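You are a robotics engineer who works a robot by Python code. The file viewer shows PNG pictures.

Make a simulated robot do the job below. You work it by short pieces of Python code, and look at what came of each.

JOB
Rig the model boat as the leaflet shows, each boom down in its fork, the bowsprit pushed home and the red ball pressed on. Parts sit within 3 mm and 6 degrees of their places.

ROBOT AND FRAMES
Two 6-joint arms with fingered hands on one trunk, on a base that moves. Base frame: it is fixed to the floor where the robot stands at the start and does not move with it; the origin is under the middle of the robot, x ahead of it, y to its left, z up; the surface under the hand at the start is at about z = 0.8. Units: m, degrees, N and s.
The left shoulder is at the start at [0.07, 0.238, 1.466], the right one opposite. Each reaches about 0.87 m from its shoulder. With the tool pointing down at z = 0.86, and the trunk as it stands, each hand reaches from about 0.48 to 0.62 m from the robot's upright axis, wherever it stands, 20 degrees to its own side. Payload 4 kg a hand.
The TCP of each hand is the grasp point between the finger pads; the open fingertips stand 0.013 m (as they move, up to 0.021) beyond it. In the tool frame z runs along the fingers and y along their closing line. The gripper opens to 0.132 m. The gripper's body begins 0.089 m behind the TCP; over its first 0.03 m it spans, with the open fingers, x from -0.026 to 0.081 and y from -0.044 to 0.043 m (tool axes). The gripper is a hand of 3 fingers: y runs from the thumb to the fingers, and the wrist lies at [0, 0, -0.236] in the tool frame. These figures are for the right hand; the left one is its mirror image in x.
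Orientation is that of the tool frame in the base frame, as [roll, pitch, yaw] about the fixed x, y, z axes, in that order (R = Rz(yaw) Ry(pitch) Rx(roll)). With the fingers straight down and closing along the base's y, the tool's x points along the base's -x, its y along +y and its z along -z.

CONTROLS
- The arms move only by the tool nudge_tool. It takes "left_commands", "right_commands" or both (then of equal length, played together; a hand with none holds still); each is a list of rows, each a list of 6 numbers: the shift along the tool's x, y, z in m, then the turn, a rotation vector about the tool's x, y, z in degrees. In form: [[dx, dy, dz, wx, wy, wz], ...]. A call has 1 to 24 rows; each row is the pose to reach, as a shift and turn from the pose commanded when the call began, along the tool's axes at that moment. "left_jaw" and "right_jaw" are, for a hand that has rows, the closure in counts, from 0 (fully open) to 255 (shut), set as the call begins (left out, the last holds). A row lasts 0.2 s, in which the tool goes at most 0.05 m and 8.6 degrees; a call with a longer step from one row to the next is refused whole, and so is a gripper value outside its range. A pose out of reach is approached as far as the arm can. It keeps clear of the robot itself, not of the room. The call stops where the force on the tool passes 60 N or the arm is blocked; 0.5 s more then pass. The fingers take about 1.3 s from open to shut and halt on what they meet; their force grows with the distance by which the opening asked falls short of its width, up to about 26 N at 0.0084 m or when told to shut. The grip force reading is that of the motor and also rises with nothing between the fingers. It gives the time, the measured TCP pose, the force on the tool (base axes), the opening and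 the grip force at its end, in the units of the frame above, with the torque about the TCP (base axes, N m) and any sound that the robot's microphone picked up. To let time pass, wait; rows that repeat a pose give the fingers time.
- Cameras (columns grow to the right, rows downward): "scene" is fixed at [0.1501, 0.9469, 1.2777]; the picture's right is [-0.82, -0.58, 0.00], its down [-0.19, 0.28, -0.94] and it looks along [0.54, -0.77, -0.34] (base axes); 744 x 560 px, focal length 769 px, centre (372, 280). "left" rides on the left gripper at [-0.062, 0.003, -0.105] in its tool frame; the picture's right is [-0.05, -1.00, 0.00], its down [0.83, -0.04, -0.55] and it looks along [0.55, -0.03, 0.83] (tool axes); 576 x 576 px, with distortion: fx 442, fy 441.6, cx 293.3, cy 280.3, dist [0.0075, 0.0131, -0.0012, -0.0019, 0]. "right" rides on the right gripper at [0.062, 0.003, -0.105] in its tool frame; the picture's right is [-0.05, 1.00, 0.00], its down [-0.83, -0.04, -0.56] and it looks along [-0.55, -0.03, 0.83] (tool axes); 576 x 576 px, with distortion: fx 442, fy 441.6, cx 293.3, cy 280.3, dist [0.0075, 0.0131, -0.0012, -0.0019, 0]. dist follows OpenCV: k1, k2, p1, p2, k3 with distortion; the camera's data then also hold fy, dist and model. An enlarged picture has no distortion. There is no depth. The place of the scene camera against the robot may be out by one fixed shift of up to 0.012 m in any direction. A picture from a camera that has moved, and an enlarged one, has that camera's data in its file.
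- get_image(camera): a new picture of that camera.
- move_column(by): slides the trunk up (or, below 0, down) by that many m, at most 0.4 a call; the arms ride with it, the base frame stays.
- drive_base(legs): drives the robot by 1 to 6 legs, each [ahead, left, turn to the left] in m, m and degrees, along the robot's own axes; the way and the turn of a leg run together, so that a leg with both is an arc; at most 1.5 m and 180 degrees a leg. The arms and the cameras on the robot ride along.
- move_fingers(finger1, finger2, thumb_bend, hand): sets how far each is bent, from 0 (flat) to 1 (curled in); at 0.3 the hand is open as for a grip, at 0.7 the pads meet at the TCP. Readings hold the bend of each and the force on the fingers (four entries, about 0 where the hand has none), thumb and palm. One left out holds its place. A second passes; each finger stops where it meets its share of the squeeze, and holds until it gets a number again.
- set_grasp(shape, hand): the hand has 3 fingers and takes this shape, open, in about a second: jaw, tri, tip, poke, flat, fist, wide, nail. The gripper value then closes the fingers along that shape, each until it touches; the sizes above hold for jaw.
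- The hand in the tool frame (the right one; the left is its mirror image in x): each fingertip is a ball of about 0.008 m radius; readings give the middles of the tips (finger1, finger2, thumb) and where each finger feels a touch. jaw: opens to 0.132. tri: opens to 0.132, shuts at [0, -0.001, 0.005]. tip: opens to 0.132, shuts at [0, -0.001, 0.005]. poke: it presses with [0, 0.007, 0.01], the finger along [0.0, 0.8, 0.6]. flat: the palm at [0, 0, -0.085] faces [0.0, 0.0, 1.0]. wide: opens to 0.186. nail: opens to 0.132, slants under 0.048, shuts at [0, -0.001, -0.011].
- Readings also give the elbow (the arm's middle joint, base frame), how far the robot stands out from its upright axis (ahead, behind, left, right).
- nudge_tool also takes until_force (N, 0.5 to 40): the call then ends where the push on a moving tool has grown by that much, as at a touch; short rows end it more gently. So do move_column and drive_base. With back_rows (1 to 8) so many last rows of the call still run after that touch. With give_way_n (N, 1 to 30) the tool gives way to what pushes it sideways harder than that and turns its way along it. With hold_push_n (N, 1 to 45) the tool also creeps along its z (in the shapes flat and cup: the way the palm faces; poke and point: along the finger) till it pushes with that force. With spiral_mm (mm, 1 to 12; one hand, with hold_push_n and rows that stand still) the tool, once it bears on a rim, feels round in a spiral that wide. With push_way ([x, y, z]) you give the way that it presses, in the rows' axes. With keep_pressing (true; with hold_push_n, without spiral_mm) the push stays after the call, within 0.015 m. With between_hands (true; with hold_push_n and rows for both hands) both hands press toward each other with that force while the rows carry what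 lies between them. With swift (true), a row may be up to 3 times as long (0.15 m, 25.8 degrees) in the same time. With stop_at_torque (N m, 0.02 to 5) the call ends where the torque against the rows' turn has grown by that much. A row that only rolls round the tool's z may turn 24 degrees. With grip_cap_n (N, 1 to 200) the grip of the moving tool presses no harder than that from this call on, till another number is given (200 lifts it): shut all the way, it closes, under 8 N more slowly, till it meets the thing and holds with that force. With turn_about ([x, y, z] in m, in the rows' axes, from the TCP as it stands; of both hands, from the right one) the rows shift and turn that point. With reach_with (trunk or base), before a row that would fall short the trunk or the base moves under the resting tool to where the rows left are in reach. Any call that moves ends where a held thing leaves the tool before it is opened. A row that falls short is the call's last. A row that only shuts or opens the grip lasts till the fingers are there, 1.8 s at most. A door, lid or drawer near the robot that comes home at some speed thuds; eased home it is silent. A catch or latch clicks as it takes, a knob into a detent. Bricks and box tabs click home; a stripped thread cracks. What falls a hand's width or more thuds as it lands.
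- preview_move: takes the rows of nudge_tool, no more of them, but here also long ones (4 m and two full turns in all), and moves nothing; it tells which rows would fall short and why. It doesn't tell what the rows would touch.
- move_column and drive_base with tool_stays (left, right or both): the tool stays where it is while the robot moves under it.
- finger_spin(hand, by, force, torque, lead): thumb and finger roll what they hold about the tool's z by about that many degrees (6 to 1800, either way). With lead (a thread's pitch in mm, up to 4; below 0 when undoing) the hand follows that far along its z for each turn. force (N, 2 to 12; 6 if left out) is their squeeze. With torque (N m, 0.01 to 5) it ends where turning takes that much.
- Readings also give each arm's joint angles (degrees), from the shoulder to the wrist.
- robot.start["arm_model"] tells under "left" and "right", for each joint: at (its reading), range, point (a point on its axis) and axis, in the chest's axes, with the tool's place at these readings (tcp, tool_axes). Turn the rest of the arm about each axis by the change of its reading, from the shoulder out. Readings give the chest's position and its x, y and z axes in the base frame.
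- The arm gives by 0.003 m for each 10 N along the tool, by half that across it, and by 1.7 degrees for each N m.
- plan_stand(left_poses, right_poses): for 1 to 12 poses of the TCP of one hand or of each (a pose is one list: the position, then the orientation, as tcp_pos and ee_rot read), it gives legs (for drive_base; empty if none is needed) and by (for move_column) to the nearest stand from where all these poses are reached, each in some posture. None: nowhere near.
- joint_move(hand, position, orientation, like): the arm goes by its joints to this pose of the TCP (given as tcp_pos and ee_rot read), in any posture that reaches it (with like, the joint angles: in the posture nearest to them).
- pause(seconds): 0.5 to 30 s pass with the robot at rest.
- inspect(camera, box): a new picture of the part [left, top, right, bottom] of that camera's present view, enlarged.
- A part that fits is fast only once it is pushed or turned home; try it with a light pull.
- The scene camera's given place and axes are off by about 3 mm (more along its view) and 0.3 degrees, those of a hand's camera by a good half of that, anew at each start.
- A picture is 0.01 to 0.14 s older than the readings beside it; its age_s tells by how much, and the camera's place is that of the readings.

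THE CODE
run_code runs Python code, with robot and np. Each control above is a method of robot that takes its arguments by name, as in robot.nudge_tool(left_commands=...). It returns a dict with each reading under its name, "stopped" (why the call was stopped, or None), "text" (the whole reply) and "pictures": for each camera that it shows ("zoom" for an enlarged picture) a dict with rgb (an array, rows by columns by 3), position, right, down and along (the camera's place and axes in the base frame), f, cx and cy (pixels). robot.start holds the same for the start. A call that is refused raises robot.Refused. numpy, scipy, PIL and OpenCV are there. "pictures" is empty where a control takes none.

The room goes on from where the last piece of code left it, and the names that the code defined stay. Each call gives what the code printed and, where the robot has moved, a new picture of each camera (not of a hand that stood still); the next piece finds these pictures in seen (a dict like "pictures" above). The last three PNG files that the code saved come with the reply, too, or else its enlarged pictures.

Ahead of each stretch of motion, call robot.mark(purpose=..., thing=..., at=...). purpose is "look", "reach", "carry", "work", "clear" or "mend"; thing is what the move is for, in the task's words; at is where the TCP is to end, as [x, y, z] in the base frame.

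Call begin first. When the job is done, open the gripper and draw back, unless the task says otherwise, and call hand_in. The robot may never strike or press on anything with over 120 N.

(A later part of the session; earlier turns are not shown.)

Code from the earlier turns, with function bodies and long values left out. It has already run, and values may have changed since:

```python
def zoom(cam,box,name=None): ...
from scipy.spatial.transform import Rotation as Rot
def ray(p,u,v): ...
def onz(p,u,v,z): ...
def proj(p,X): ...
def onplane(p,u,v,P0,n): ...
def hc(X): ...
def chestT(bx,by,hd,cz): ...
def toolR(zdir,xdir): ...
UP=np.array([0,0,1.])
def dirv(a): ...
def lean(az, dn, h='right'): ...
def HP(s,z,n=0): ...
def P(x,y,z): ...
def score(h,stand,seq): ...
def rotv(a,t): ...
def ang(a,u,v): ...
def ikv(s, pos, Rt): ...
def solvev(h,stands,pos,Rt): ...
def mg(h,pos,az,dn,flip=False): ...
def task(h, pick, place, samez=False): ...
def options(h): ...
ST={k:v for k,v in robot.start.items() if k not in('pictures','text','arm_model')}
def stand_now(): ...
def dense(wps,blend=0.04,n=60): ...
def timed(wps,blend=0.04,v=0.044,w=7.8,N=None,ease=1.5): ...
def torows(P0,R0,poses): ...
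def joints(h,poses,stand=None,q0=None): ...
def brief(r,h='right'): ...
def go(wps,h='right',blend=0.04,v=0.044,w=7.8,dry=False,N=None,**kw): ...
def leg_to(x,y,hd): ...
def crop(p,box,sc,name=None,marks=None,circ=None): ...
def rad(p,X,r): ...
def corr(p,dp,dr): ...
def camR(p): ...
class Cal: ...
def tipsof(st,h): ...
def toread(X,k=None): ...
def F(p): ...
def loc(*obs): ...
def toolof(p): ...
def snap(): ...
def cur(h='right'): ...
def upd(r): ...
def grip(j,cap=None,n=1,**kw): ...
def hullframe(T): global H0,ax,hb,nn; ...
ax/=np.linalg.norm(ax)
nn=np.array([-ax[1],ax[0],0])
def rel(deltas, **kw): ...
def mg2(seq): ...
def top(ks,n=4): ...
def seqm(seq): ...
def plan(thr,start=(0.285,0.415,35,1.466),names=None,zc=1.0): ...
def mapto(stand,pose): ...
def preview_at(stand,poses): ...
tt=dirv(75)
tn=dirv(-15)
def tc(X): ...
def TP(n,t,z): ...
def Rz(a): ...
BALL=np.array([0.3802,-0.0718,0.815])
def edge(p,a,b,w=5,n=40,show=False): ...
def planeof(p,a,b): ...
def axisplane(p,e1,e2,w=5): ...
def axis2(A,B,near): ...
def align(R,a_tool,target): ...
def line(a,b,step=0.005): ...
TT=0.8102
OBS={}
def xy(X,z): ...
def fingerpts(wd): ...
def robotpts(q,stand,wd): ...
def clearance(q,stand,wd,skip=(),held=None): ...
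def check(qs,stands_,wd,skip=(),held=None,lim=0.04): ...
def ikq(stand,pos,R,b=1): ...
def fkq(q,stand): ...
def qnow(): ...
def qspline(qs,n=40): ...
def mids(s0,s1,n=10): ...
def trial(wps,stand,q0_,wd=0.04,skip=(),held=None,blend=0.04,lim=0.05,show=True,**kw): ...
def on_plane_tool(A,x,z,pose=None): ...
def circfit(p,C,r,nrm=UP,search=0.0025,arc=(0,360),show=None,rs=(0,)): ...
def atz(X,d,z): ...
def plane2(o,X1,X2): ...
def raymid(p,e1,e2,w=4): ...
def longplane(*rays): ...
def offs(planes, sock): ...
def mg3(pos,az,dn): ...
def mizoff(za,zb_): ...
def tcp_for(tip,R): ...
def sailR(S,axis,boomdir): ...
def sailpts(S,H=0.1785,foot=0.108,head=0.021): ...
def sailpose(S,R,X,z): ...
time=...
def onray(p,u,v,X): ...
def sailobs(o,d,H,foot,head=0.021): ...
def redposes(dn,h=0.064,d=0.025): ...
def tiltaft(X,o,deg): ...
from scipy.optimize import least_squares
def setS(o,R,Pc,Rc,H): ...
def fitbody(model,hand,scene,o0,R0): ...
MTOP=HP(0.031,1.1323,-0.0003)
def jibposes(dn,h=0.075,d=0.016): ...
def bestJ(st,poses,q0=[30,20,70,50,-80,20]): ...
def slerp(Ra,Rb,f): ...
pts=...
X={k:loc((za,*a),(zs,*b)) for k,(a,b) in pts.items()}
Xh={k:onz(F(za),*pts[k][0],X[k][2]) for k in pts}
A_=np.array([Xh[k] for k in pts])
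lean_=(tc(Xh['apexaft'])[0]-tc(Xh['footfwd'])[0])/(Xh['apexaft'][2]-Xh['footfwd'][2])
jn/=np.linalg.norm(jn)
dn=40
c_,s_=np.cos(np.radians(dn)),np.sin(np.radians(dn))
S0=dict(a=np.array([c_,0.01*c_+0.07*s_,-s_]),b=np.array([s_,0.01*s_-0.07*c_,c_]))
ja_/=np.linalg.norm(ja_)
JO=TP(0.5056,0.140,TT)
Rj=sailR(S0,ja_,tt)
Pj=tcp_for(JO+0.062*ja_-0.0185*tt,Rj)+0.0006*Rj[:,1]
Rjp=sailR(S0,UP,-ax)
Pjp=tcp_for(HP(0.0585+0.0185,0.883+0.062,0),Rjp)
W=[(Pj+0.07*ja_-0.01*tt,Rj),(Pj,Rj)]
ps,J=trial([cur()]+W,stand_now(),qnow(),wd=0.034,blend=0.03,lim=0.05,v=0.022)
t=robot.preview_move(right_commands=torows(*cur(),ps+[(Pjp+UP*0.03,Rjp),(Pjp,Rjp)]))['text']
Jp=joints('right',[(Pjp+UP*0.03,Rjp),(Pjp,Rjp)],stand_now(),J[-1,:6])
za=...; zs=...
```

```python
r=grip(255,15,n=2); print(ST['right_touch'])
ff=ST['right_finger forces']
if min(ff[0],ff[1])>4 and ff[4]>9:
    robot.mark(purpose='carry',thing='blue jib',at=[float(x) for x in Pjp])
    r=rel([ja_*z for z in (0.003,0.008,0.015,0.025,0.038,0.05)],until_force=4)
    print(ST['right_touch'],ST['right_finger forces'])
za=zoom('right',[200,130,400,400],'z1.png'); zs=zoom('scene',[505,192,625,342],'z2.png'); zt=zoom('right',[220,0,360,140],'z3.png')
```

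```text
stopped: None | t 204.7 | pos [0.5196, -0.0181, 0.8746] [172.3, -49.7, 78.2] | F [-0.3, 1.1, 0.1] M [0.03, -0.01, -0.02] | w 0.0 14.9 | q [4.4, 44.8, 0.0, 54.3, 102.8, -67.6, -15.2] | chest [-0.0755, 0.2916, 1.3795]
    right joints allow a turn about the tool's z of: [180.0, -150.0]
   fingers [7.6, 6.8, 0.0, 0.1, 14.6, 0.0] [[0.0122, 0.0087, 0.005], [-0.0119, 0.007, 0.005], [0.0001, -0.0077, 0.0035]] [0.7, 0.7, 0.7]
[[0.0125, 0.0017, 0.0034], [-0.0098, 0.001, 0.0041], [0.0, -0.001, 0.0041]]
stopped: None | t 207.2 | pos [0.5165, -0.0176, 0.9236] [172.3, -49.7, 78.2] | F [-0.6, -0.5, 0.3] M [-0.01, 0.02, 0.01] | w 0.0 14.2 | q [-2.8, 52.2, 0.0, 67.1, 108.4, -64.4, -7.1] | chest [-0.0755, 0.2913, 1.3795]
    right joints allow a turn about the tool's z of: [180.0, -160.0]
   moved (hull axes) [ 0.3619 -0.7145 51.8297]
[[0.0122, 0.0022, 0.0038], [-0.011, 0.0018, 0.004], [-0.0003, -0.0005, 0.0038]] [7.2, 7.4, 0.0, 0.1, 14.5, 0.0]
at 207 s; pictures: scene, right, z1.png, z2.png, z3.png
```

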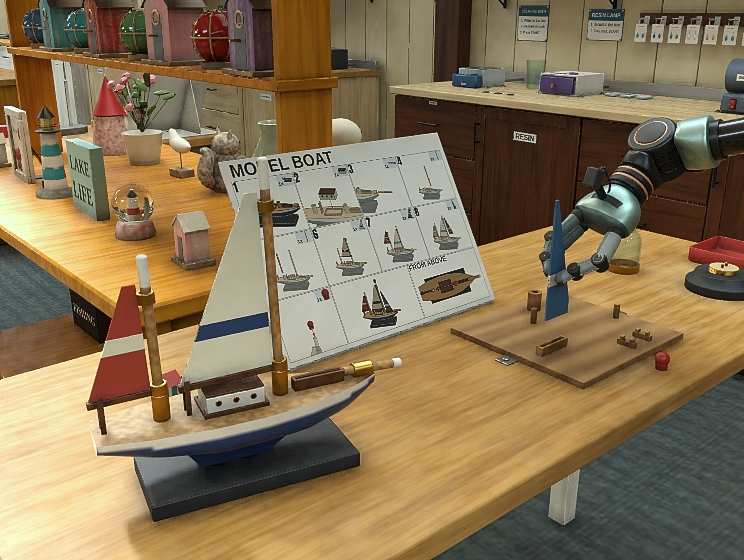

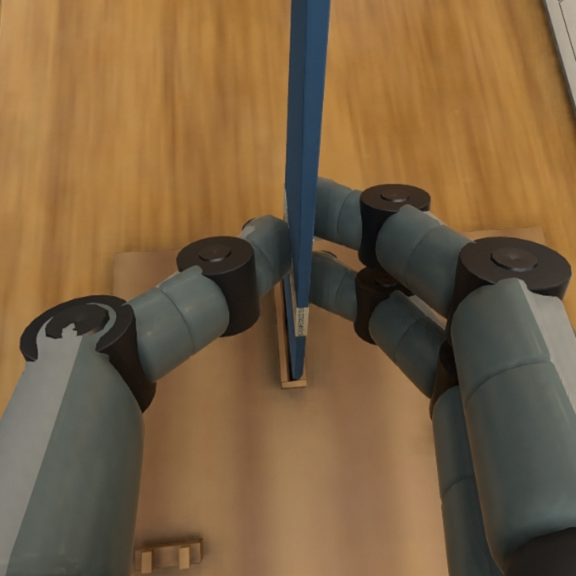

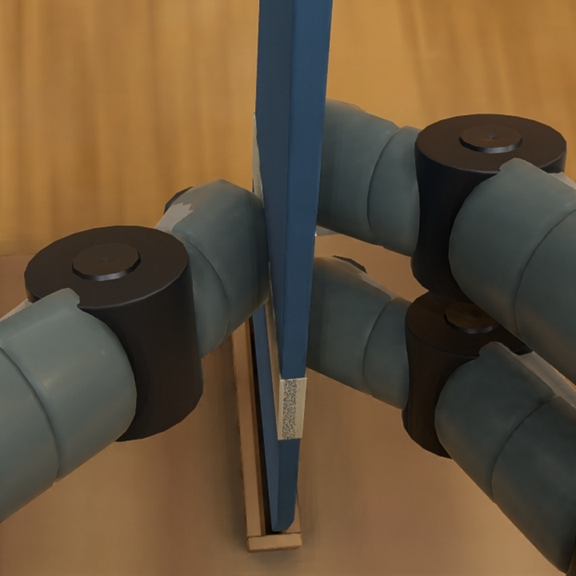

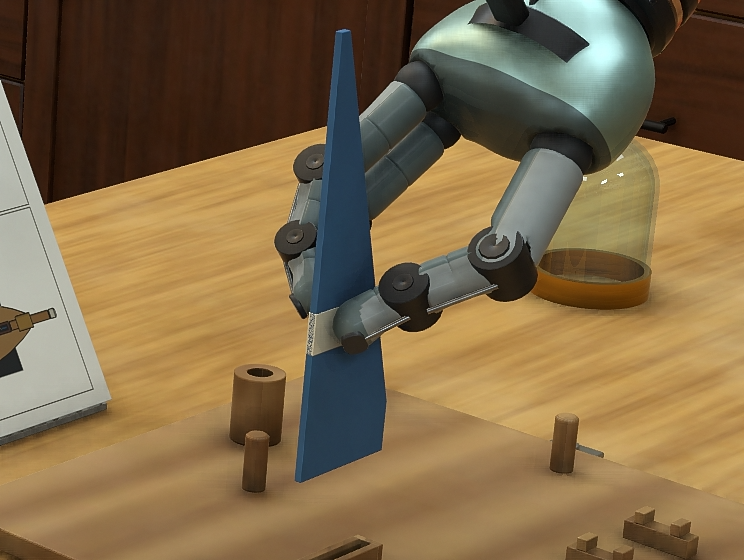

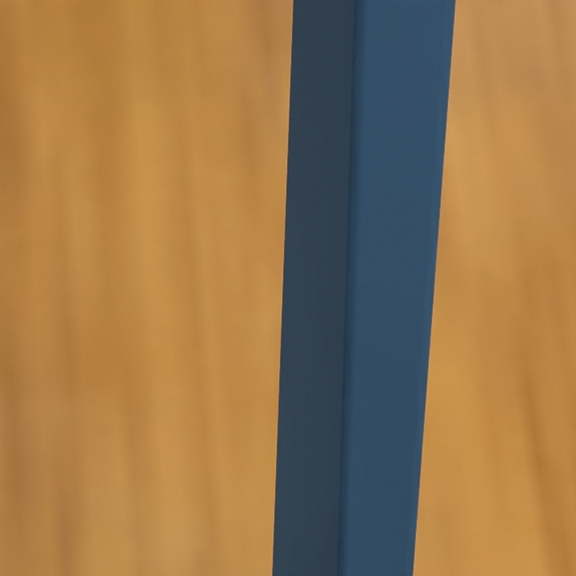

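```python
JM={'footaft':(0,0,0),'footfwd':(-50,0,0),'knee':(-50,0,18.5),'blf':(-40.3,0,50.4),'bhf':(-35.3,0,66.5),'apf':(-4.7,0,170.4),'apa':(0,0,170.4),'bha':(0,0,66.5),'bla':(0,0,50.4),
    'bhaL':(0,2,66.5),'footaftL':(0,2,0),'apaL':(0,2,170.4),'footfwdL':(-50,2,0)}
def fitbody2(model,hand,scene,o0,R0):
    Q=[(F(p),d,2,0) for p,d in hand]+[(F(p),d,1,1) for p,d in scene]
    def f(x,pr=False):
        R=Rot.from_rotvec(x[3:6]).as_matrix()@R0; out=[]; W_=lambda k:o0+x[:3]+R@(np.array(model[k])/1000)
        for q,d,w,s_ in Q:
            for k,uv in d:
                if isinstance(k,tuple):
                    A,B=W_(k[0]),W_(k[1]); oo,dd=ray(q,*uv); nrm=np.cross(dd,B-A); e=np.array([(A-oo)@nrm/np.linalg.norm(nrm)*1000])
                else:
                    X=W_(k); sc=q['f']/((X-q['position'])@q['along'])/1000; e=(proj(q,X)-uv)/sc
                    if s_: e=e-x[6:8]
                out+=list(e*w)
                if pr: print(k,e.round(2),end=' ')
        return np.r_[out,x[6:8]*0.15]
    s=least_squares(f,np.zeros(8),x_scale=[1e-3]*3+[1e-2]*3+[1,1]); f(s.x,True); print('\nrms mm',np.sqrt(np.mean(s.fun**2)).round(2),'scene offset',s.x[6:].round(2))
    return o0+s.x[:3],Rot.from_rotvec(s.x[3:6]).as_matrix()@R0
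Pc,Rc=cur()
o,R=fitbody2(JM,[(za,[('bhf',(292.5,378)),('blf',(289.5,439)),('bhaL',(254,115)),(('footaftL','footfwdL'),(262,420)),(('footaftL','footfwdL'),(252,325))]),(zt,[(('bhf','apf'),(406.5,0)),(('bhf','apf'),(376,576)),(('footaftL','apaL'),(294,0)),(('footaftL','apaL'),(273,576))])],
 [(zs,[('apa',(340,31)),('apf',(349,29)),('footaft',(298,481)),('footfwd',(380,449)),('knee',(384,399)),('bha',(312,313)),('bla',(309,355))])],JO+0.05*UP,np.c_[tt,np.cross(ja_,tt),ja_])
SJ=dict(o=Rc.T@(o-Pc),a=Rc.T@R[:,2],b=Rc.T@R[:,0]); print(SJ,S0)
print('dy/dz',SJ['a'][2]*SJ['a'][1]+SJ['b'][2]*SJ['b'][1],'dy/dx',SJ['a'][0]*SJ['a'][1]+SJ['b'][0]*SJ['b'][1])
```

```text
Traceback (most recent call last):
  File "code174", line 4, in fitbody2
    Q=[(F(p),d,2,0) for p,d in hand]+[(F(p),d,1,1) for p,d in scene]
        ~^^^
  File "code26", line 5, in F
    q=cal.fix(p); a,b=cal.odo(cal.x,STAND,np.array(q['position'])); return corr(q,-a,-b)
  File "code25", line 17, in fix
    if s.isscene(p): return corr(p,x[0:3],x[3:6])
       ~~~~~~~~~^^^
  File "code25", line 11, in isscene
    def isscene(s,p): return np.allclose(p['position'],S0['position'])
                                                       ~~^^^^^^^^^^^^
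KeyError: 'position'
at 207 s; pictures: none, as the robot has not moved
```

```python
SJ0=S0; S0=robot.start['pictures']['scene']
Pc,Rc=cur()
o,R=fitbody2(JM,[(za,[('bhf',(292.5,378)),('blf',(289.5,439)),('bhaL',(254,115)),(('footaftL','footfwdL'),(262,420)),(('footaftL','footfwdL'),(252,325))]),(zt,[(('bhf','apf'),(406.5,0)),(('bhf','apf'),(376,576)),(('footaftL','apaL'),(294,0)),(('footaftL','apaL'),(273,576))])],
 [(zs,[('apa',(340,31)),('apf',(349,29)),('footaft',(298,481)),('footfwd',(380,449)),('knee',(384,399)),('bha',(312,313)),('bla',(309,355))])],JO+0.05*UP,np.c_[tt,np.cross(ja_,tt),ja_])
SJ=dict(o=Rc.T@(o-Pc),a=Rc.T@R[:,2],b=Rc.T@R[:,0]); print(SJ,SJ0)
print('dy/dz',SJ['a'][2]*SJ['a'][1]+SJ['b'][2]*SJ['b'][1],'dy/dx',SJ['a'][0]*SJ['a'][1]+SJ['b'][0]*SJ['b'][1])
```

```text
bhf [ 0.13 -0.12] blf [0.14 0.07] bhaL [0.06 0.09] ('footaftL', 'footfwdL') [0.16] ('footaftL', 'footfwdL') [-0.3] ('bhf', 'apf') [0.03] ('bhf', 'apf') [0.03] ('footaftL', 'apaL') [-0.31] ('footaftL', 'apaL') [-0.2] apa [-0.33 -0.24] apf [-0.57 -0.26] footaft [-0.16  0.21] footfwd [ 0.13 -0.16] knee [0.37 1.56] bha [ 0.43 -0.52] bla [ 0.13 -0.58] 
rms mm 0.44 scene offset [0.2  0.14]
{'o': array([-0.0351, -0.0049,  0.0555]), 'a': array([ 0.7629,  0.0742, -0.6423]), 'b': array([ 0.6461, -0.0512,  0.7615])} {'a': array([ 0.766 ,  0.0527, -0.6428]), 'b': array([ 0.6428, -0.0472,  0.766 ])}
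dy/dz -0.08661752541037866 dy/dx 0.023494598507073153
at 207 s; pictures: none, as the robot has not moved
```

```python
def jibpts(S):
    a=S['a'];b=S['b']; out=[]
    for h in np.linspace(0.002,0.168,18):
        w=min(0.05,0.05-(h-0.0185)*0.298)
        for d in np.linspace(0.002,w-0.002,5): out.append([*(S['o']+h*a-d*b),0.0025])
    return np.array(out)
HJ=jibpts(SJ)
Rjp=sailR(SJ,UP,-ax)
def jibpose(S,R,s,n,z): return (HP(s,z,n)-R@S['o'],R)
hovj=jibpose(SJ,Rjp,0.061,0.0,0.896+0.017)
Pc,Rc=cur()
W=[(Pc+np.array([0.02,0.06,0.055]),Rc),(hovj[0]+0.09*ax+UP*0.025,Rjp),hovj]
ps,J=trial([cur()]+W,stand_now(),qnow(),wd=0.004,skip=('jib',),held=HJ,blend=0.06,lim=0.06,v=0.036)
t=robot.preview_move(right_commands=torows(*cur(),ps))['text']; print(t[:100])
cl={}
for q in J[1:]:
    for k,v in clearance(q[:6],stand_now(),0.004,('jib',),HJ).items(): cl[k]=min(cl.get(k,9),v)
if 'every row is in reach' in t and min(cl.values())>0.006:
    r=go(W,blend=0.06,v=0.036); time.sleep(0.4); snap()
    Pc,Rc=cur(); print(hc(Pc+Rc@SJ['o']),ST['right_finger forces'])
    za=zoom('right',[200,130,400,430],'z1.png'); zs=zoom('scene',[255,300,365,410],'z2.png'); zt=zoom('right',[220,0,360,140]); zs2=zoom('scene',[235,160,365,330],'z3.png')
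else: print(cl)
```

```text
14 rows; min margin 24.1 max j2 53.0 max dq [4. 6. 7. 8. 3. 7.]
[[ -4.  52.  70. 108. -63.  -4.  52.]
 [ -2.  52.  80. 101. -61.   8.  54.]
 [  4.  40.  91.  79. -61.  29.  53.]
 [  9.  28.  93.  62. -64.  39.  51.]
 [ 17.  10.  89.  41. -66.  44.  33.]
 [ 26.   1.  73.  34. -61.  40.  24.]]
  clearance mm: {'whiterings': (12, 13), 'fittings': (15, 13), 'main': (16, 13), 'white': (27, 13), 'hull': (29, 13)}
every row is in reach
right fingertips at the last pose, as now bent (base frame): [[0.645, 0.367, 0
stopped: None | t 211.1 | pos [0.6328, 0.3611, 0.9775] [173.0, -50.2, 63.6] | F [0.3, 0.3, -0.2] M [0.01, -0.02, -0.03] | w 0.0 15.3 | q [26.1, 1.7, 0.0, 73.6, 34.9, -60.5, 39.7] | chest [-0.0742, 0.2933, 1.3795]
    right joints allow a turn about the tool's z of: [130.0, -210.0]
[ 0.0608 -0.0001  0.9142] [7.1, 7.2, 0.0, 0.0, 14.5, 0.0]
at 211 s; pictures: scene, right, z1.png, z2.png, z3.png
```

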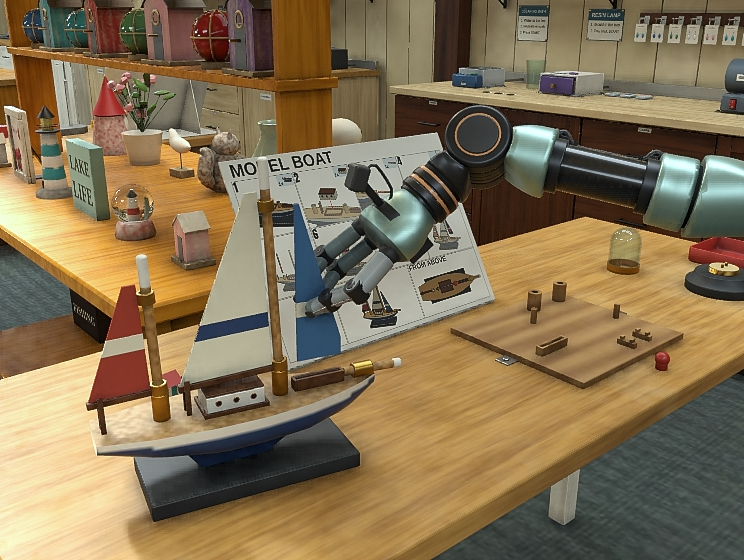

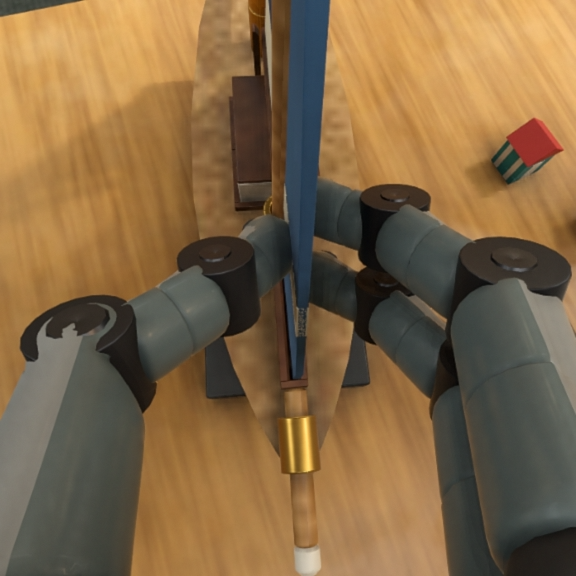

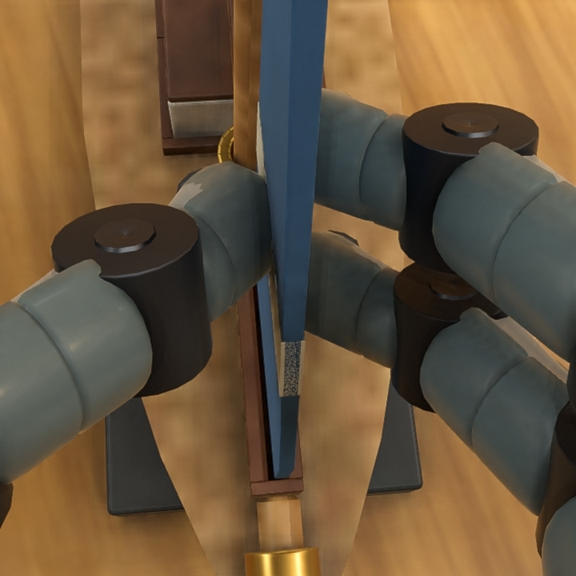

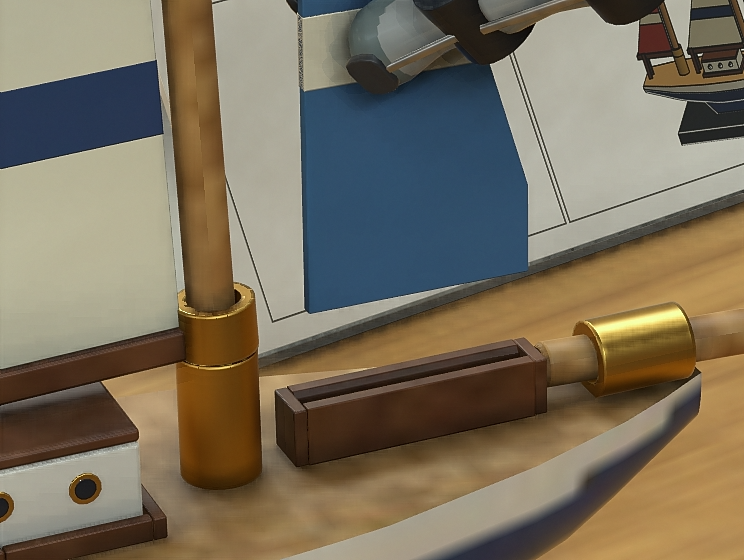

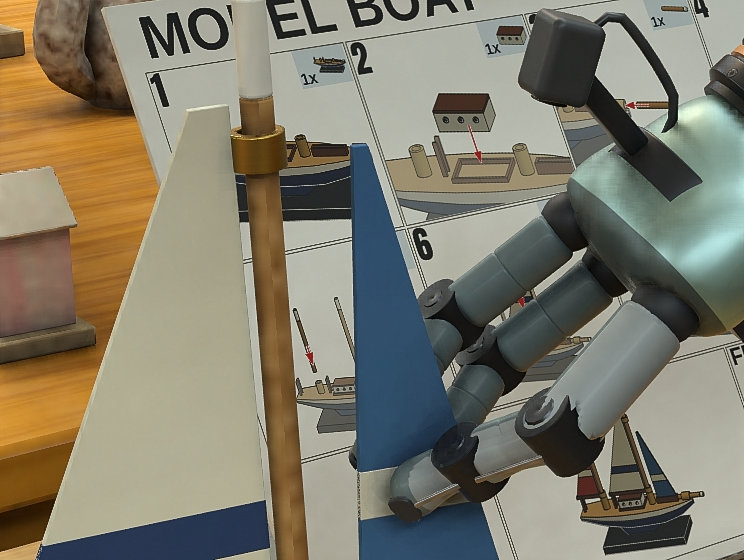

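```python
zb=zoom('right',[235,270,355,400],'z1.png'); zs=zoom('scene',[285,345,355,400],'z2.png')
for nme,X_ in (('footaftL',(0,0.002,0)),('footfwdL',(-0.05,0.002,0)),('footfwdR',(-0.05,-0.002,0))):
    Rm_=np.c_[Rc@SJ['b'],np.cross(Rc@SJ['a'],Rc@SJ['b']),Rc@SJ['a']]; Y=Pc+Rc@SJ['o']+Rm_@np.array(X_); print(nme,hc(Y),proj(F(zb),Y),proj(F(zs),Y))
```

```text
footaftL [ 0.0608 -0.0021  0.9142] [231.5988 -38.0121] [154.7102 176.648 ]
footfwdL [ 0.1108 -0.002   0.9138] [274.3565 495.0521] [596.0201  90.1901]
footfwdR [0.1108 0.002  0.9138] [319.2627 491.3242] [580.7617  75.756 ]
at 211 s; pictures: z1.png, z2.png
```

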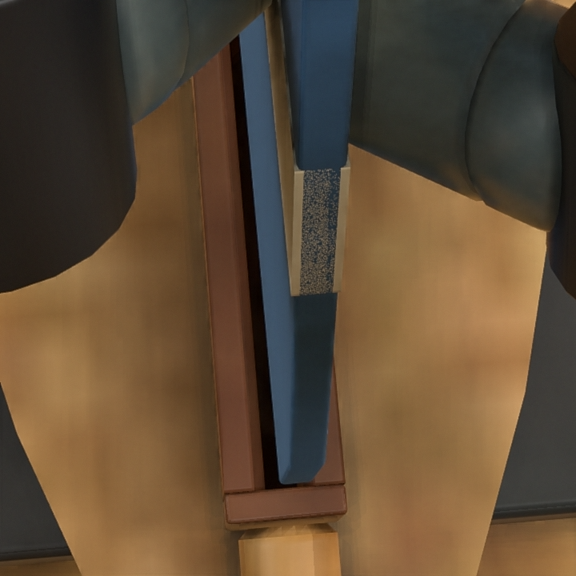

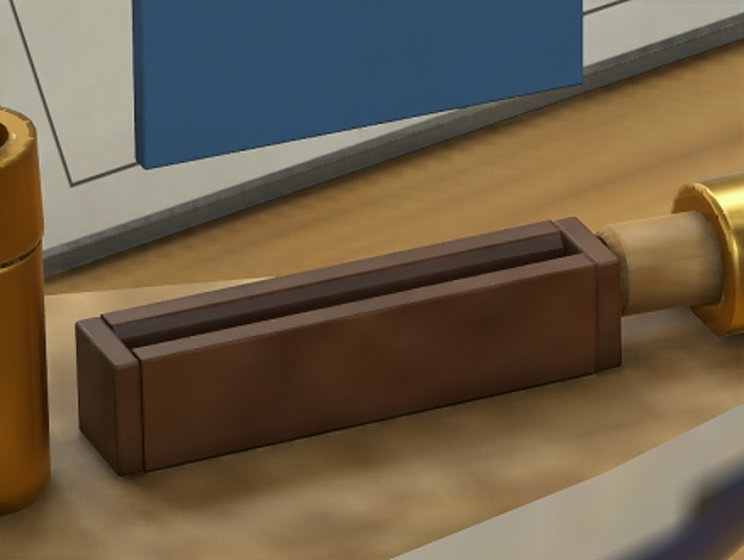

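```python
q=F(zb); Z=0.896
for nme,uv in (('outer f',(222,495)),('outer a',(193,80)),('inner f',(266,487)),('inner a',(230,45)),('block L',(224,493)),('block R',(346,485))): print(nme,hc(onz(q,*uv,Z)).round(4))
for zf in (0.914,0.915):
    for nme,uv in (('foot L f',(279,484)),('foot L a',(240,37)),('foot R f',(317,481))): print(nme,hc(onz(q,*uv,zf)).round(4))
q=F(zs)
for nme,uv,n_ in (('slot near a',(141,363),-0.006),('slot near f',(598,266),-0.006),('slot far a',(103,314),0.006),('slot far f',(551,221),0.006),('jib a',(145,169),-0.0017),('jib f',(582,83),-0.0017)): print(nme,hc(onplane(q,*uv,HP(0,1,n_),nn)).round(4))
```

```text
outer f [ 0.1092 -0.0064  0.896 ]
outer a [ 0.0671 -0.0064  0.896 ]
inner f [ 0.1088 -0.0021  0.896 ]
inner a [ 0.0636 -0.0023  0.896 ]
block L [ 0.109  -0.0062  0.896 ]
block R [0.1092 0.0057 0.896 ]
foot L f [ 0.1099 -0.0015  0.914 ]
foot L a [ 0.0683 -0.0018  0.914 ]
foot R f [0.1099 0.0019 0.914 ]
foot L f [ 0.11   -0.0015  0.915 ]
foot L a [ 0.0686 -0.0019  0.915 ]
foot R f [0.11   0.0018 0.915 ]
slot near a [ 0.0572 -0.006   0.8953]
slot near f [ 0.109  -0.006   0.8953]
slot far a [0.0575 0.006  0.8954]
slot far f [0.1088 0.006  0.8953]
jib a [ 0.0599 -0.0017  0.915 ]
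jib f [ 0.1093 -0.0017  0.9148]
at 211 s; pictures: none, as the robot has not moved
```

```python
c=-0.00165*ax-0.0004*nn
r=rel([c*0.6-UP*0.005,c-UP*0.012,c-UP*0.016])
time.sleep(0.3); snap()
zb=zoom('right',[235,270,355,400],'z1.png'); zs=zoom('scene',[285,345,355,400],'z2.png')
```

```text
stopped: None | t 212.2 | pos [0.6341, 0.3629, 0.9609] [173.0, -50.2, 63.6] | F [-0.1, 0.5, 0.1] M [0.05, 0.01, 0.02] | w 0.0 15.1 | q [26.1, 1.5, 0.0, 70.5, 35.8, -58.0, 37.7] | chest [-0.0742, 0.2933, 1.3795]
    right joints allow a turn about the tool's z of: [130.0, -210.0]
   moved (hull axes) [ -2.4724   0.1914 -15.6475]
at 212 s; pictures: scene, right, z1.png, z2.png
```

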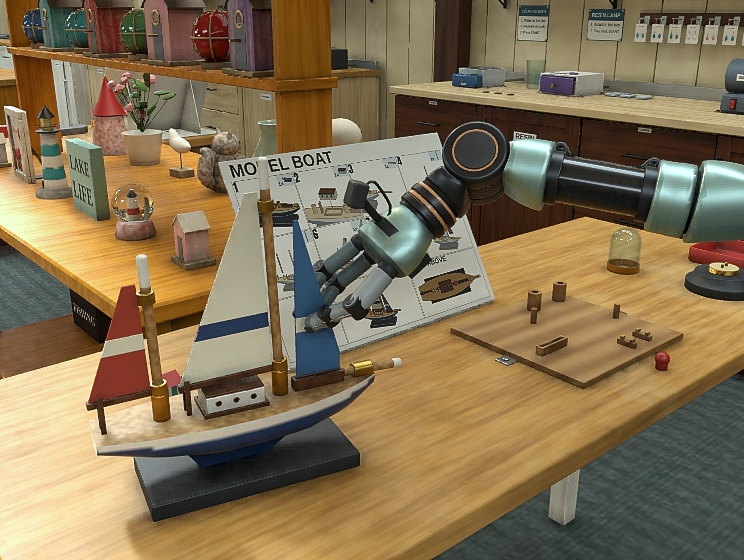

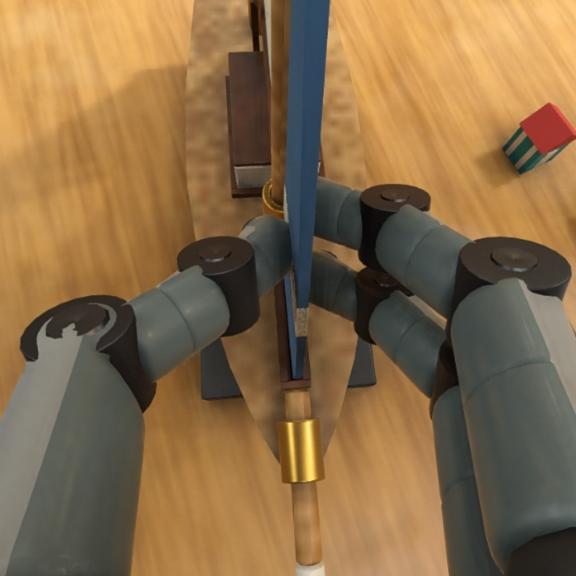

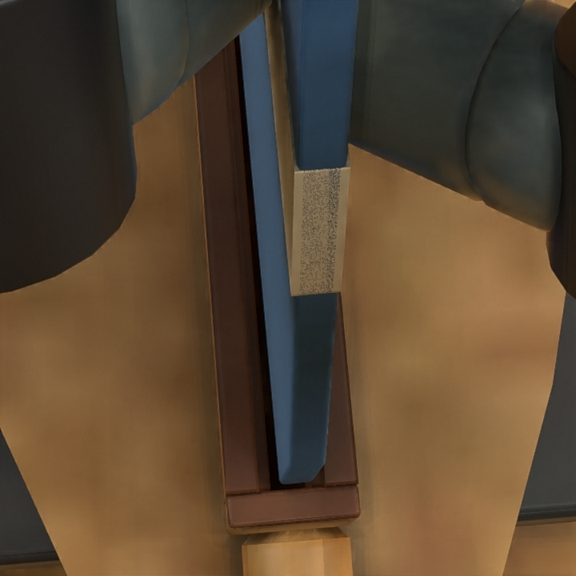

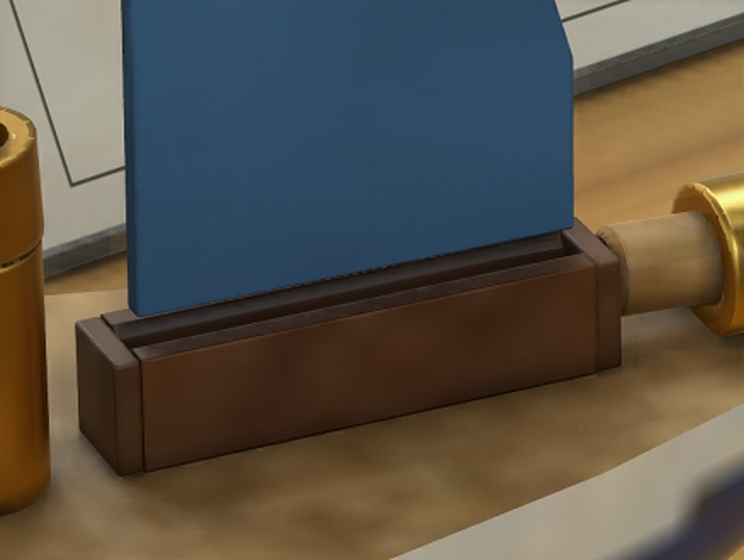

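```python
q=F(zb)
bl,br=hc(onz(q,227,495,0.8953)),hc(onz(q,358,485,0.8953)); fl,fr=hc(onz(q,279,484,0.8985)),hc(onz(q,317,481,0.8985)); print(bl,br,fl,fr)
q=F(zs); ja1,jf1=hc(onplane(q,136,318,HP(0,1,-0.0017),nn)),hc(onplane(q,574,228,HP(0,1,-0.0017),nn)); print(ja1,jf1)
ds=0.0831-(ja1[0]+jf1[0])/2; dn_=(bl[1]+br[1])/2-(fl[1]+fr[1])/2; print(ds,dn_)
if abs(ds)<0.001 and abs(dn_)<0.001:
    c=ds*ax+dn_*nn
    r=rel([c-UP*d for d in (0.001,0.003,0.005,0.008,0.011,0.013,0.015,0.017,0.019)],until_force=3)
    zb=zoom('right',[235,270,355,400],'z1.png'); zs=zoom('scene',[285,345,355,400],'z2.png')
```

```text
[ 0.1077 -0.0059  0.8953] [0.1078 0.006  0.8953] [ 0.1074 -0.0013  0.8985] [0.1074 0.0021 0.8985]
[ 0.0584 -0.0017  0.8982] [ 0.1082 -0.0017  0.898 ]
-0.0001874606292337211 -0.00037791826913474084
stopped: stopped in row 9 (right hand): the force on the tool changed by as much as was asked; the commanded pose now lies on the row's line, as far along as the tool got | t 214.7 | pos [0.6335, 0.3633, 0.9451] [173.0, -50.2, 63.6] | F [-0.7, 0.4, 0.7] M [0.02, 0.0, 0.0] | w 0.0 14.9 | q [26.1, 1.5, 0.0, 67.7, 36.8, -55.7, 35.7] | chest [-0.0741, 0.2935, 1.3795]
    right joints allow a turn about the tool's z of: [130.0, -200.0] / stopped in row 9 (right hand): the force on the tool changed by as much as was asked; the commanded pose now lies on the row's line, as far along as the tool got
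   moved (hull axes) [  0.8705  -1.1096 -15.5335]
at 215 s; pictures: scene, right, z1.png, z2.png
```

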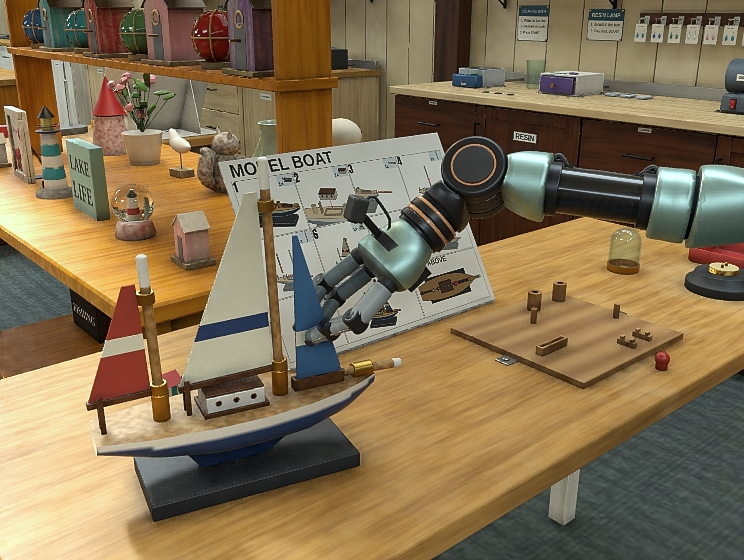

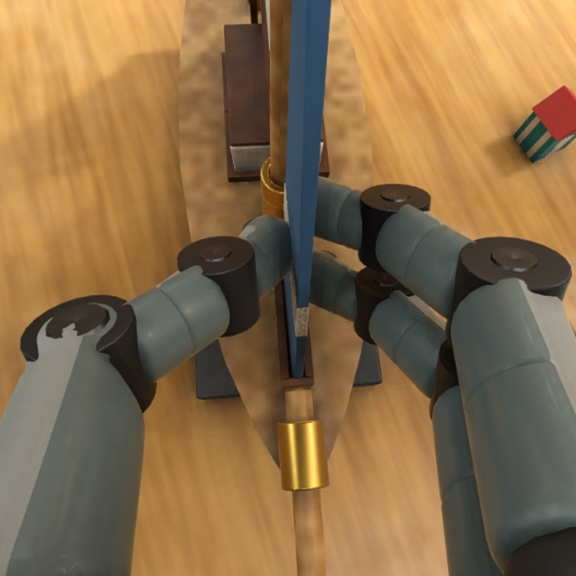

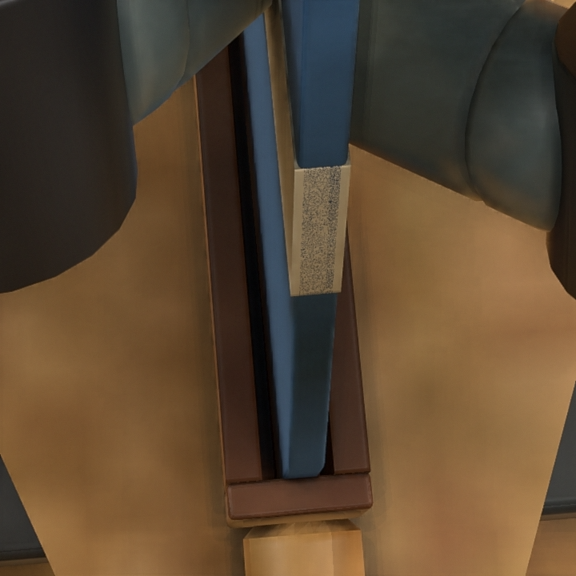

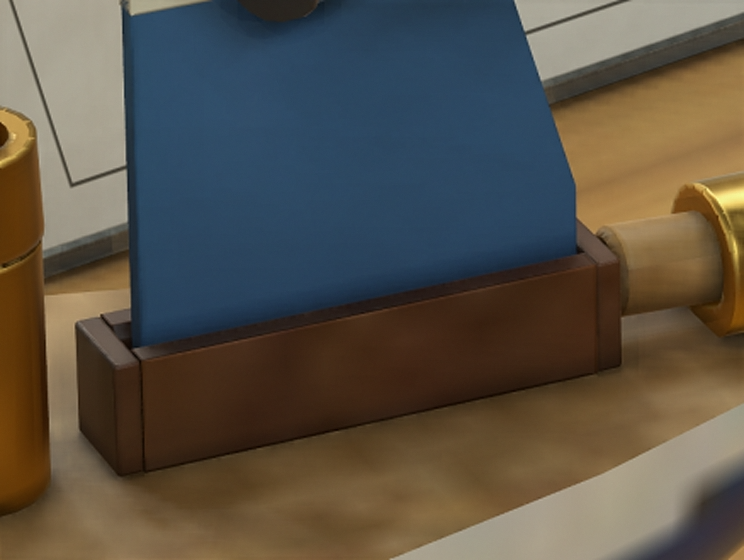

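```python
zbl=zoom('scene',[642,342,682,378],'z1.png'); zl=zoom('scene',[360,270,400,330],'z2.png')
Pc,Rc=cur()
OBS['jib']=(np.array([Pc+Rc@h[:3] for h in HJ]),0.004)
print(proj(F(zbl),BALL))
for dn in (62,68,74):
    for az_ in (60,75,90):
        R_=lean(az_,dn); Ja=bestJ(stand_now(),[(tcp_for(BALL,R_)+UP*0.06,R_),(tcp_for(BALL,R_),R_)],qnow()); Jb=bestJ(stand_now(),[(tcp_for(MTOP+UP*0.04,R_),R_),(tcp_for(MTOP+UP*0.003,R_),R_)],qnow())
        c=clearance(Ja[1,:6],stand_now(),0.045,('ball',))
        print(dn,az_,Ja.round(0).astype(int).tolist(),Jb.round(0).astype(int).tolist(),{k:round(v*1000) for k,v in c.items() if v<0.03})
```

```text
[376.3355 258.5443]
62 60 [[-59, 90, 97, 142, -15, 0, -99], [-34, 58, 86, 94, -39, 19, 32]] [[61, -7, 59, 14, -97, 56, 16], [57, -7, 59, 13, -94, 55, 16]] {'table': -3}
62 75 [[-43, 77, 91, 116, -38, 3, 23], [-26, 56, 79, 94, -52, 2, 40]] [[66, -4, 49, 21, -97, 41, 18], [63, -4, 48, 21, -94, 40, 19]] {'table': -3}
62 90 [[-30, 68, 85, 103, -58, -7, 36], [-18, 53, 73, 89, -65, -12, 48]] [[76, -3, 29, 26, -95, 24, 20], [73, -3, 28, 26, -91, 22, 20]] {'table': -3}
68 60 [[-56, 90, 99, 109, -18, 34, -99], [-32, 58, 89, 81, -44, 31, 34]] [[66, -8, 50, 10, -99, 56, 15], [63, -8, 50, 9, -95, 56, 15]] {'table': -2}
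68 75 [[-43, 79, 95, 103, -38, 17, 23], [-26, 56, 84, 83, -53, 12, 40]] [[71, -6, 40, 16, -98, 41, 17], [68, -6, 40, 15, -94, 40, 17]] {'table': -2}
68 90 [[-31, 70, 90, 95, -55, 3, 35], [-20, 53, 79, 81, -64, -4, 46]] [[84, -5, 14, 20, -90, 23, 12], [81, -5, 13, 20, -87, 21, 11]] {'table': -2}
74 60 [[-50, 87, 102, 88, -28, 52, 16], [-29, 56, 91, 70, -50, 40, 37]] [[73, -9, 38, 7, -98, 57, 14], [69, -9, 38, 6, -95, 56, 14]] {'table': 0}
74 75 [[-39, 76, 98, 88, -44, 30, 27], [-25, 55, 88, 73, -57, 21, 41]] [[79, -7, 27, 11, -95, 41, 16], [75, -7, 27, 10, -92, 40, 16]] {'table': 0}
74 90 [[-31, 70, 95, 85, -56, 12, 35], [-20, 53, 84, 72, -64, 4, 46]] [[87, -7, 11, 14, -91, 24, -99], [83, -7, 11, 14, -88, 23, -99]] {'table': 0}
at 215 s; pictures: z1.png, z2.png
```

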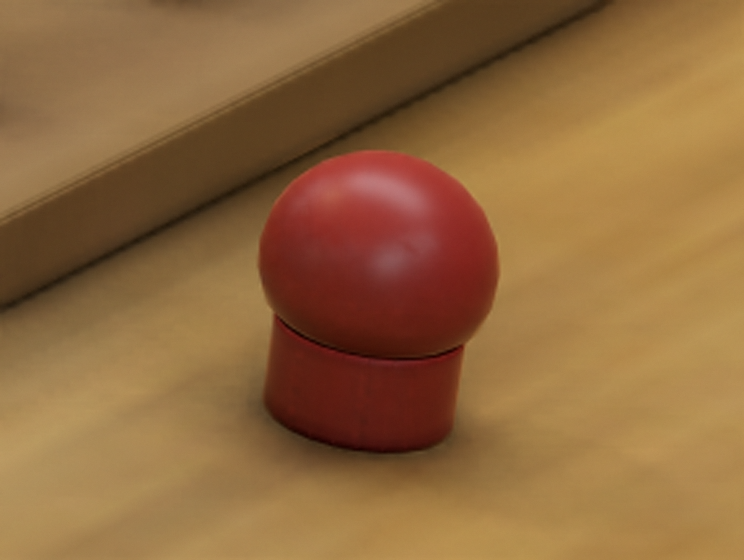

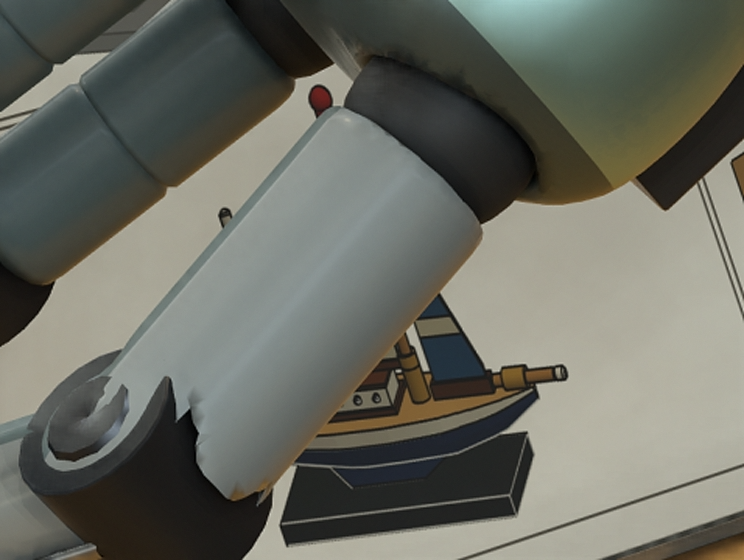

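```python
zs=zoom('scene',[600,320,700,395],'z1.png')
print(tc(BALL), 'tray edge', tc(onz(F(zbl),0,220,TT)),tc(onz(F(zbl),440,0,TT)))
for dn in (72,76):
    for az_ in (0,15,30,45):
        R_=lean(az_,dn); Ja=bestJ(stand_now(),[(tcp_for(BALL,R_)+UP*0.045,R_),(tcp_for(BALL,R_),R_)],qnow()); Jb=bestJ(stand_now(),[(tcp_for(MTOP+UP*0.04,R_),R_),(tcp_for(MTOP+UP*0.003,R_),R_)],qnow())
        print(dn,az_,Ja.round(0).astype(int).tolist(),Jb.round(0).astype(int).tolist())
```

```text
[0.3858 0.029  0.815 ] tray edge [0.4168 0.0379 0.8102] [ 0.4173 -0.0363  0.8102]
72 0 [[-43, 68, 111, 38, -45, 140, 23], [-34, 52, 103, 35, -49, 124, 32]] [[69, -16, 44, -15, -98, 117, 7], [66, -16, 44, -16, -95, 117, 7]]
72 15 [[-47, 74, 109, 45, -36, 125, 19], [-36, 55, 101, 44, -44, 105, 30]] [[67, -15, 49, -10, -99, 101, 8], [63, -15, 49, -11, -95, 101, 8]]
72 30 [[-49, 78, 106, 57, -29, 102, 17], [-36, 57, 98, 55, -41, 83, 30]] [[67, -13, 50, -4, -99, 86, 10], [63, -13, 50, -5, -96, 86, 10]]
72 45 [[-47, 78, 102, 73, -30, 73, 19], [-34, 58, 94, 66, -43, 59, 32]] [[68, -11, 48, 2, -99, 71, 12], [64, -11, 48, 1, -96, 71, 12]]
76 0 [[-39, 66, 110, 44, -50, 133, 27], [-31, 51, 102, 39, -54, 120, 35]] [[75, -15, 34, -11, -97, 118, 8], [71, -15, 34, -12, -94, 118, 8]]
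76 15 [[-41, 71, 108, 51, -44, 117, 25], [-32, 54, 100, 46, -50, 102, 34]] [[73, -14, 39, -8, -98, 102, 9], [69, -14, 39, -8, -95, 102, 9]]
76 30 [[-42, 73, 105, 59, -40, 96, 24], [-32, 55, 98, 54, -49, 83, 34]] [[72, -12, 40, -3, -99, 87, 11], [68, -12, 40, -4, -95, 87, 11]]
76 45 [[-41, 73, 103, 69, -40, 73, 25], [-31, 56, 95, 61, -50, 62, 35]] [[73, -11, 38, 1, -98, 72, 12], [69, -11, 38, 1, -95, 72, 12]]
at 215 s; pictures: z1.png
```

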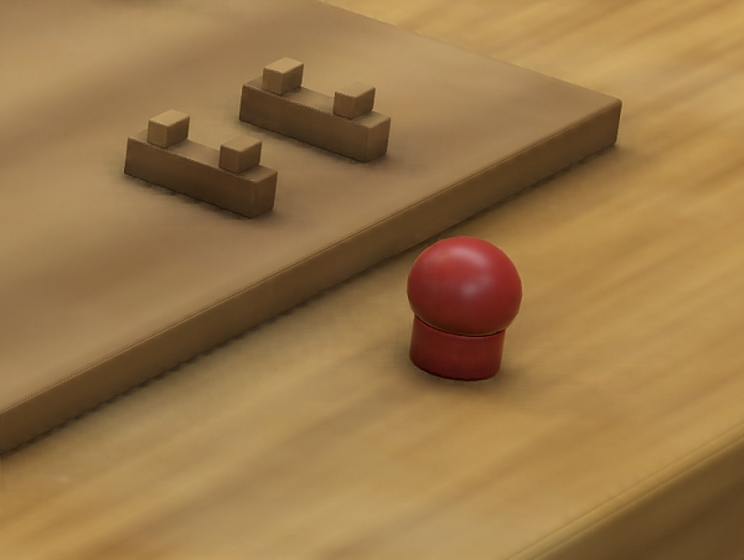

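```python
q=F(zs); cr=[]
for uv in ((169,117),(240,143),(283,65),(355,90)): cr.append(onz(q,*uv,0.8235)); print(tc(cr[-1]))
ends=[onz(q,268,172,0.8185),onz(q,382,117,0.8185)]; print([tc(e) for e in ends])
OBS['cradles']=(np.array([c-UP*0.003 for c in cr]+[e-UP*0.003+0.003*tn for e in ends]),0.005)
OBS['tray']=(np.array([TP(n_,t_,TT-0.001) for n_ in np.arange(0.418,0.47,0.002) for t_ in np.arange(-0.04,0.1,0.002)]),0.001)
Rb=lean(35,75); Pb=tcp_for(BALL+UP*0.001,Rb)-0.002*Rb[:,1]
hb_=(Pb+UP*0.04,Rb)
Pc,Rc=cur()
W=[(Pc-0.085*Rc[:,2],Rc),(np.array([0.50,0.10,0.96]),lean(48,60)),(hb_[0]+np.array([0.035,0.05,0.02]),lean(38,72)),hb_]
ps,J=trial([cur()]+W,stand_now(),qnow(),wd=0.036,blend=0.05,lim=0.06,v=0.04)
t=robot.preview_move(right_commands=torows(*cur(),ps+[(Pb,Rb)]))['text']; print(t[:100])
for wd in (0.036,0.03,0.015):
    Jg=joints('right',[(Pb,Rb)],stand_now(),J[-1,:6]); check(Jg,stand_now(),wd,(),None,0.03)
```

```text
[0.4546 0.02   0.8235]
[0.4389 0.0203 0.8235]
[ 0.4547 -0.0197  0.8235]
[ 0.4389 -0.0195  0.8235]
[array([0.4338, 0.0178, 0.8185]), array([ 0.4342, -0.0225,  0.8185])]
16 rows; min margin 23.8 max j2 72.0 max dq [7. 6. 9. 3. 7. 4.]
[[ 24.   2.  72.  36. -58.  37.  25.]
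 [ 13.  13.  95.  40. -70.  49.  36.]
 [  3.  29. 104.  46. -73.  62.  40.]
 [-10.  47. 108.  54. -66.  73.  36.]
 [-27.  60. 107.  57. -53.  82.  37.]
 [-42.  72. 104.  62. -39.  88.  24.]]
  clearance mm: {'jib': (11, 0), 'ball': (25, 14), 'cradles': (33, 15), 'main': (34, 0), 'tray': (38, 15), 'table': (41, 15), 'fittings': (42, 0), 'white': (43, 0), 'whiterings': (44, 0), 'hull': (50, 0)}
every row is in reach
right fingertips at the last pose, as now bent (base frame): [[0.389, -0.07, 0
  clearance mm: {'table': (1, 0), 'tray': (2, 0), 'ball': (6, 0), 'cradles': (12, 0)}
  clearance mm: {'table': (1, 0), 'tray': (3, 0), 'ball': (3, 0), 'cradles': (14, 0)}
  clearance mm: {'ball': (-3, 0), 'table': (1, 0), 'tray': (8, 0), 'cradles': (16, 0)}
at 215 s; pictures: scene
```

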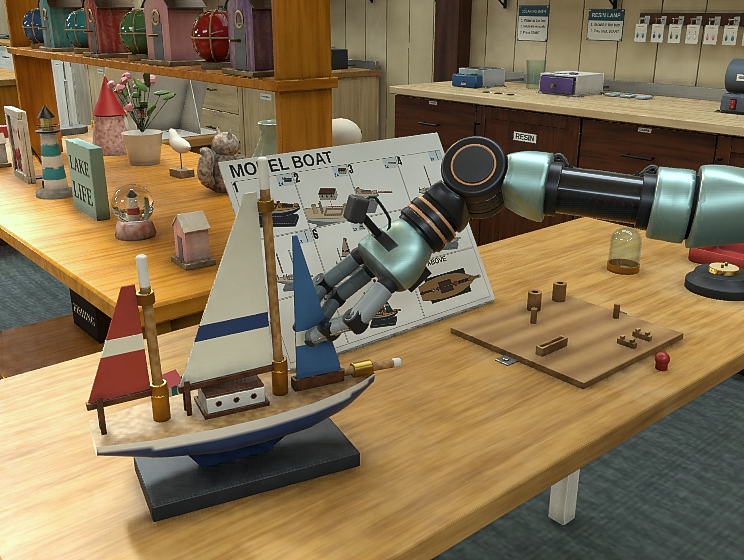

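```python
Rb=lean(22,75); Pb=tcp_for(BALL+UP*0.001,Rb)-0.002*Rb[:,1]; hb_=(Pb+UP*0.04,Rb)
W=[(Pc-0.085*Rc[:,2],Rc),(np.array([0.50,0.10,0.96]),lean(42,60)),(hb_[0]+np.array([0.035,0.05,0.02]),lean(27,72)),hb_]
ps,J=trial([cur()]+W,stand_now(),qnow(),wd=0.036,blend=0.05,lim=0.04,v=0.04)
t=robot.preview_move(right_commands=torows(*cur(),ps+[(Pb,Rb)]))['text']; print(t[:100])
Jg=joints('right',[(Pb,Rb)],stand_now(),J[-1,:6]); check(Jg,stand_now(),0.034,(),None,0.03)
if 'every row is in reach' in t:
    robot.mark(purpose='clear',thing='blue jib',at=[float(x) for x in W[0][0]])
    r=grip(187,n=1)
    if ST['right_width']>0.028:
        robot.mark(purpose='reach',thing='red ball',at=[float(x) for x in Pb])
        r=go(W,blend=0.05,v=0.04); time.sleep(0.4); snap(); print((cur()[0]-hb_[0])*1000)
        za=zoom('right',[190,110,410,330],'z1.png'); zs=zoom('scene',[620,300,710,385],'z2.png')
        print(proj(F(za),BALL))
```

```text
16 rows; min margin 24.0 max j2 70.0 max dq [7. 6. 9. 2. 6. 5.]
[[ 24.   2.  72.  36. -58.  37.  25.]
 [ 13.  12.  96.  39. -69.  51.  35.]
 [  2.  28. 106.  43. -72.  66.  38.]
 [-11.  46. 110.  49. -66.  82.  34.]
 [-27.  58. 110.  50. -55.  96.  34.]
 [-42.  70. 107.  53. -41. 107.  24.]]
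  clearance mm: {'jib': (11, 0), 'ball': (24, 14), 'main': (34, 0), 'cradles': (35, 15), 'tray': (40, 15)}
every row is in reach
right fingertips at the last pose, as now bent (base frame): [[0.389, -0.073, 
  clearance mm: {'table': (1, 0), 'tray': (4, 0), 'ball': (5, 0), 'cradles': (15, 0)}
stopped: None | t 216.1 | pos [0.6333, 0.3629, 0.9448] [173.0, -50.2, 63.6] | F [0.6, -0.1, 0.1] M [-0.04, 0.0, 0.0] | w 0.0347 0.0 | q [26.1, 1.6, 0.0, 67.7, 36.8, -55.7, 35.7] | chest [-0.0742, 0.2934, 1.3795]
    right joints allow a turn about the tool's z of: [130.0, -200.0]
   fingers [0.0, 0.1, 0.1, 0.0, 0.0, 0.0] [[0.0112, 0.0255, 0.0049], [-0.0118, 0.0261, 0.0051], [-0.0003, -0.0272, 0.0048]] [0.59, 0.59, 0.6]
stopped: None | t 220.3 | pos [0.3746, -0.0705, 0.8603] [-179.9, -15.0, 21.7] | F [0.2, -0.2, -0.9] M [0.0, 0.03, 0.01] | w 0.0351 0.0 | q [-42.3, 71.2, 0.0, 106.7, 53.4, -40.4, 108.2] | chest [-0.0757, 0.2913, 1.3795]
    right joints allow a turn about the tool's z of: [60.0, -280.0]
[-3.892   0.1212  0.3846]
[302.8575 250.7282]
at 220 s; pictures: scene, right, z1.png, z2.png
```

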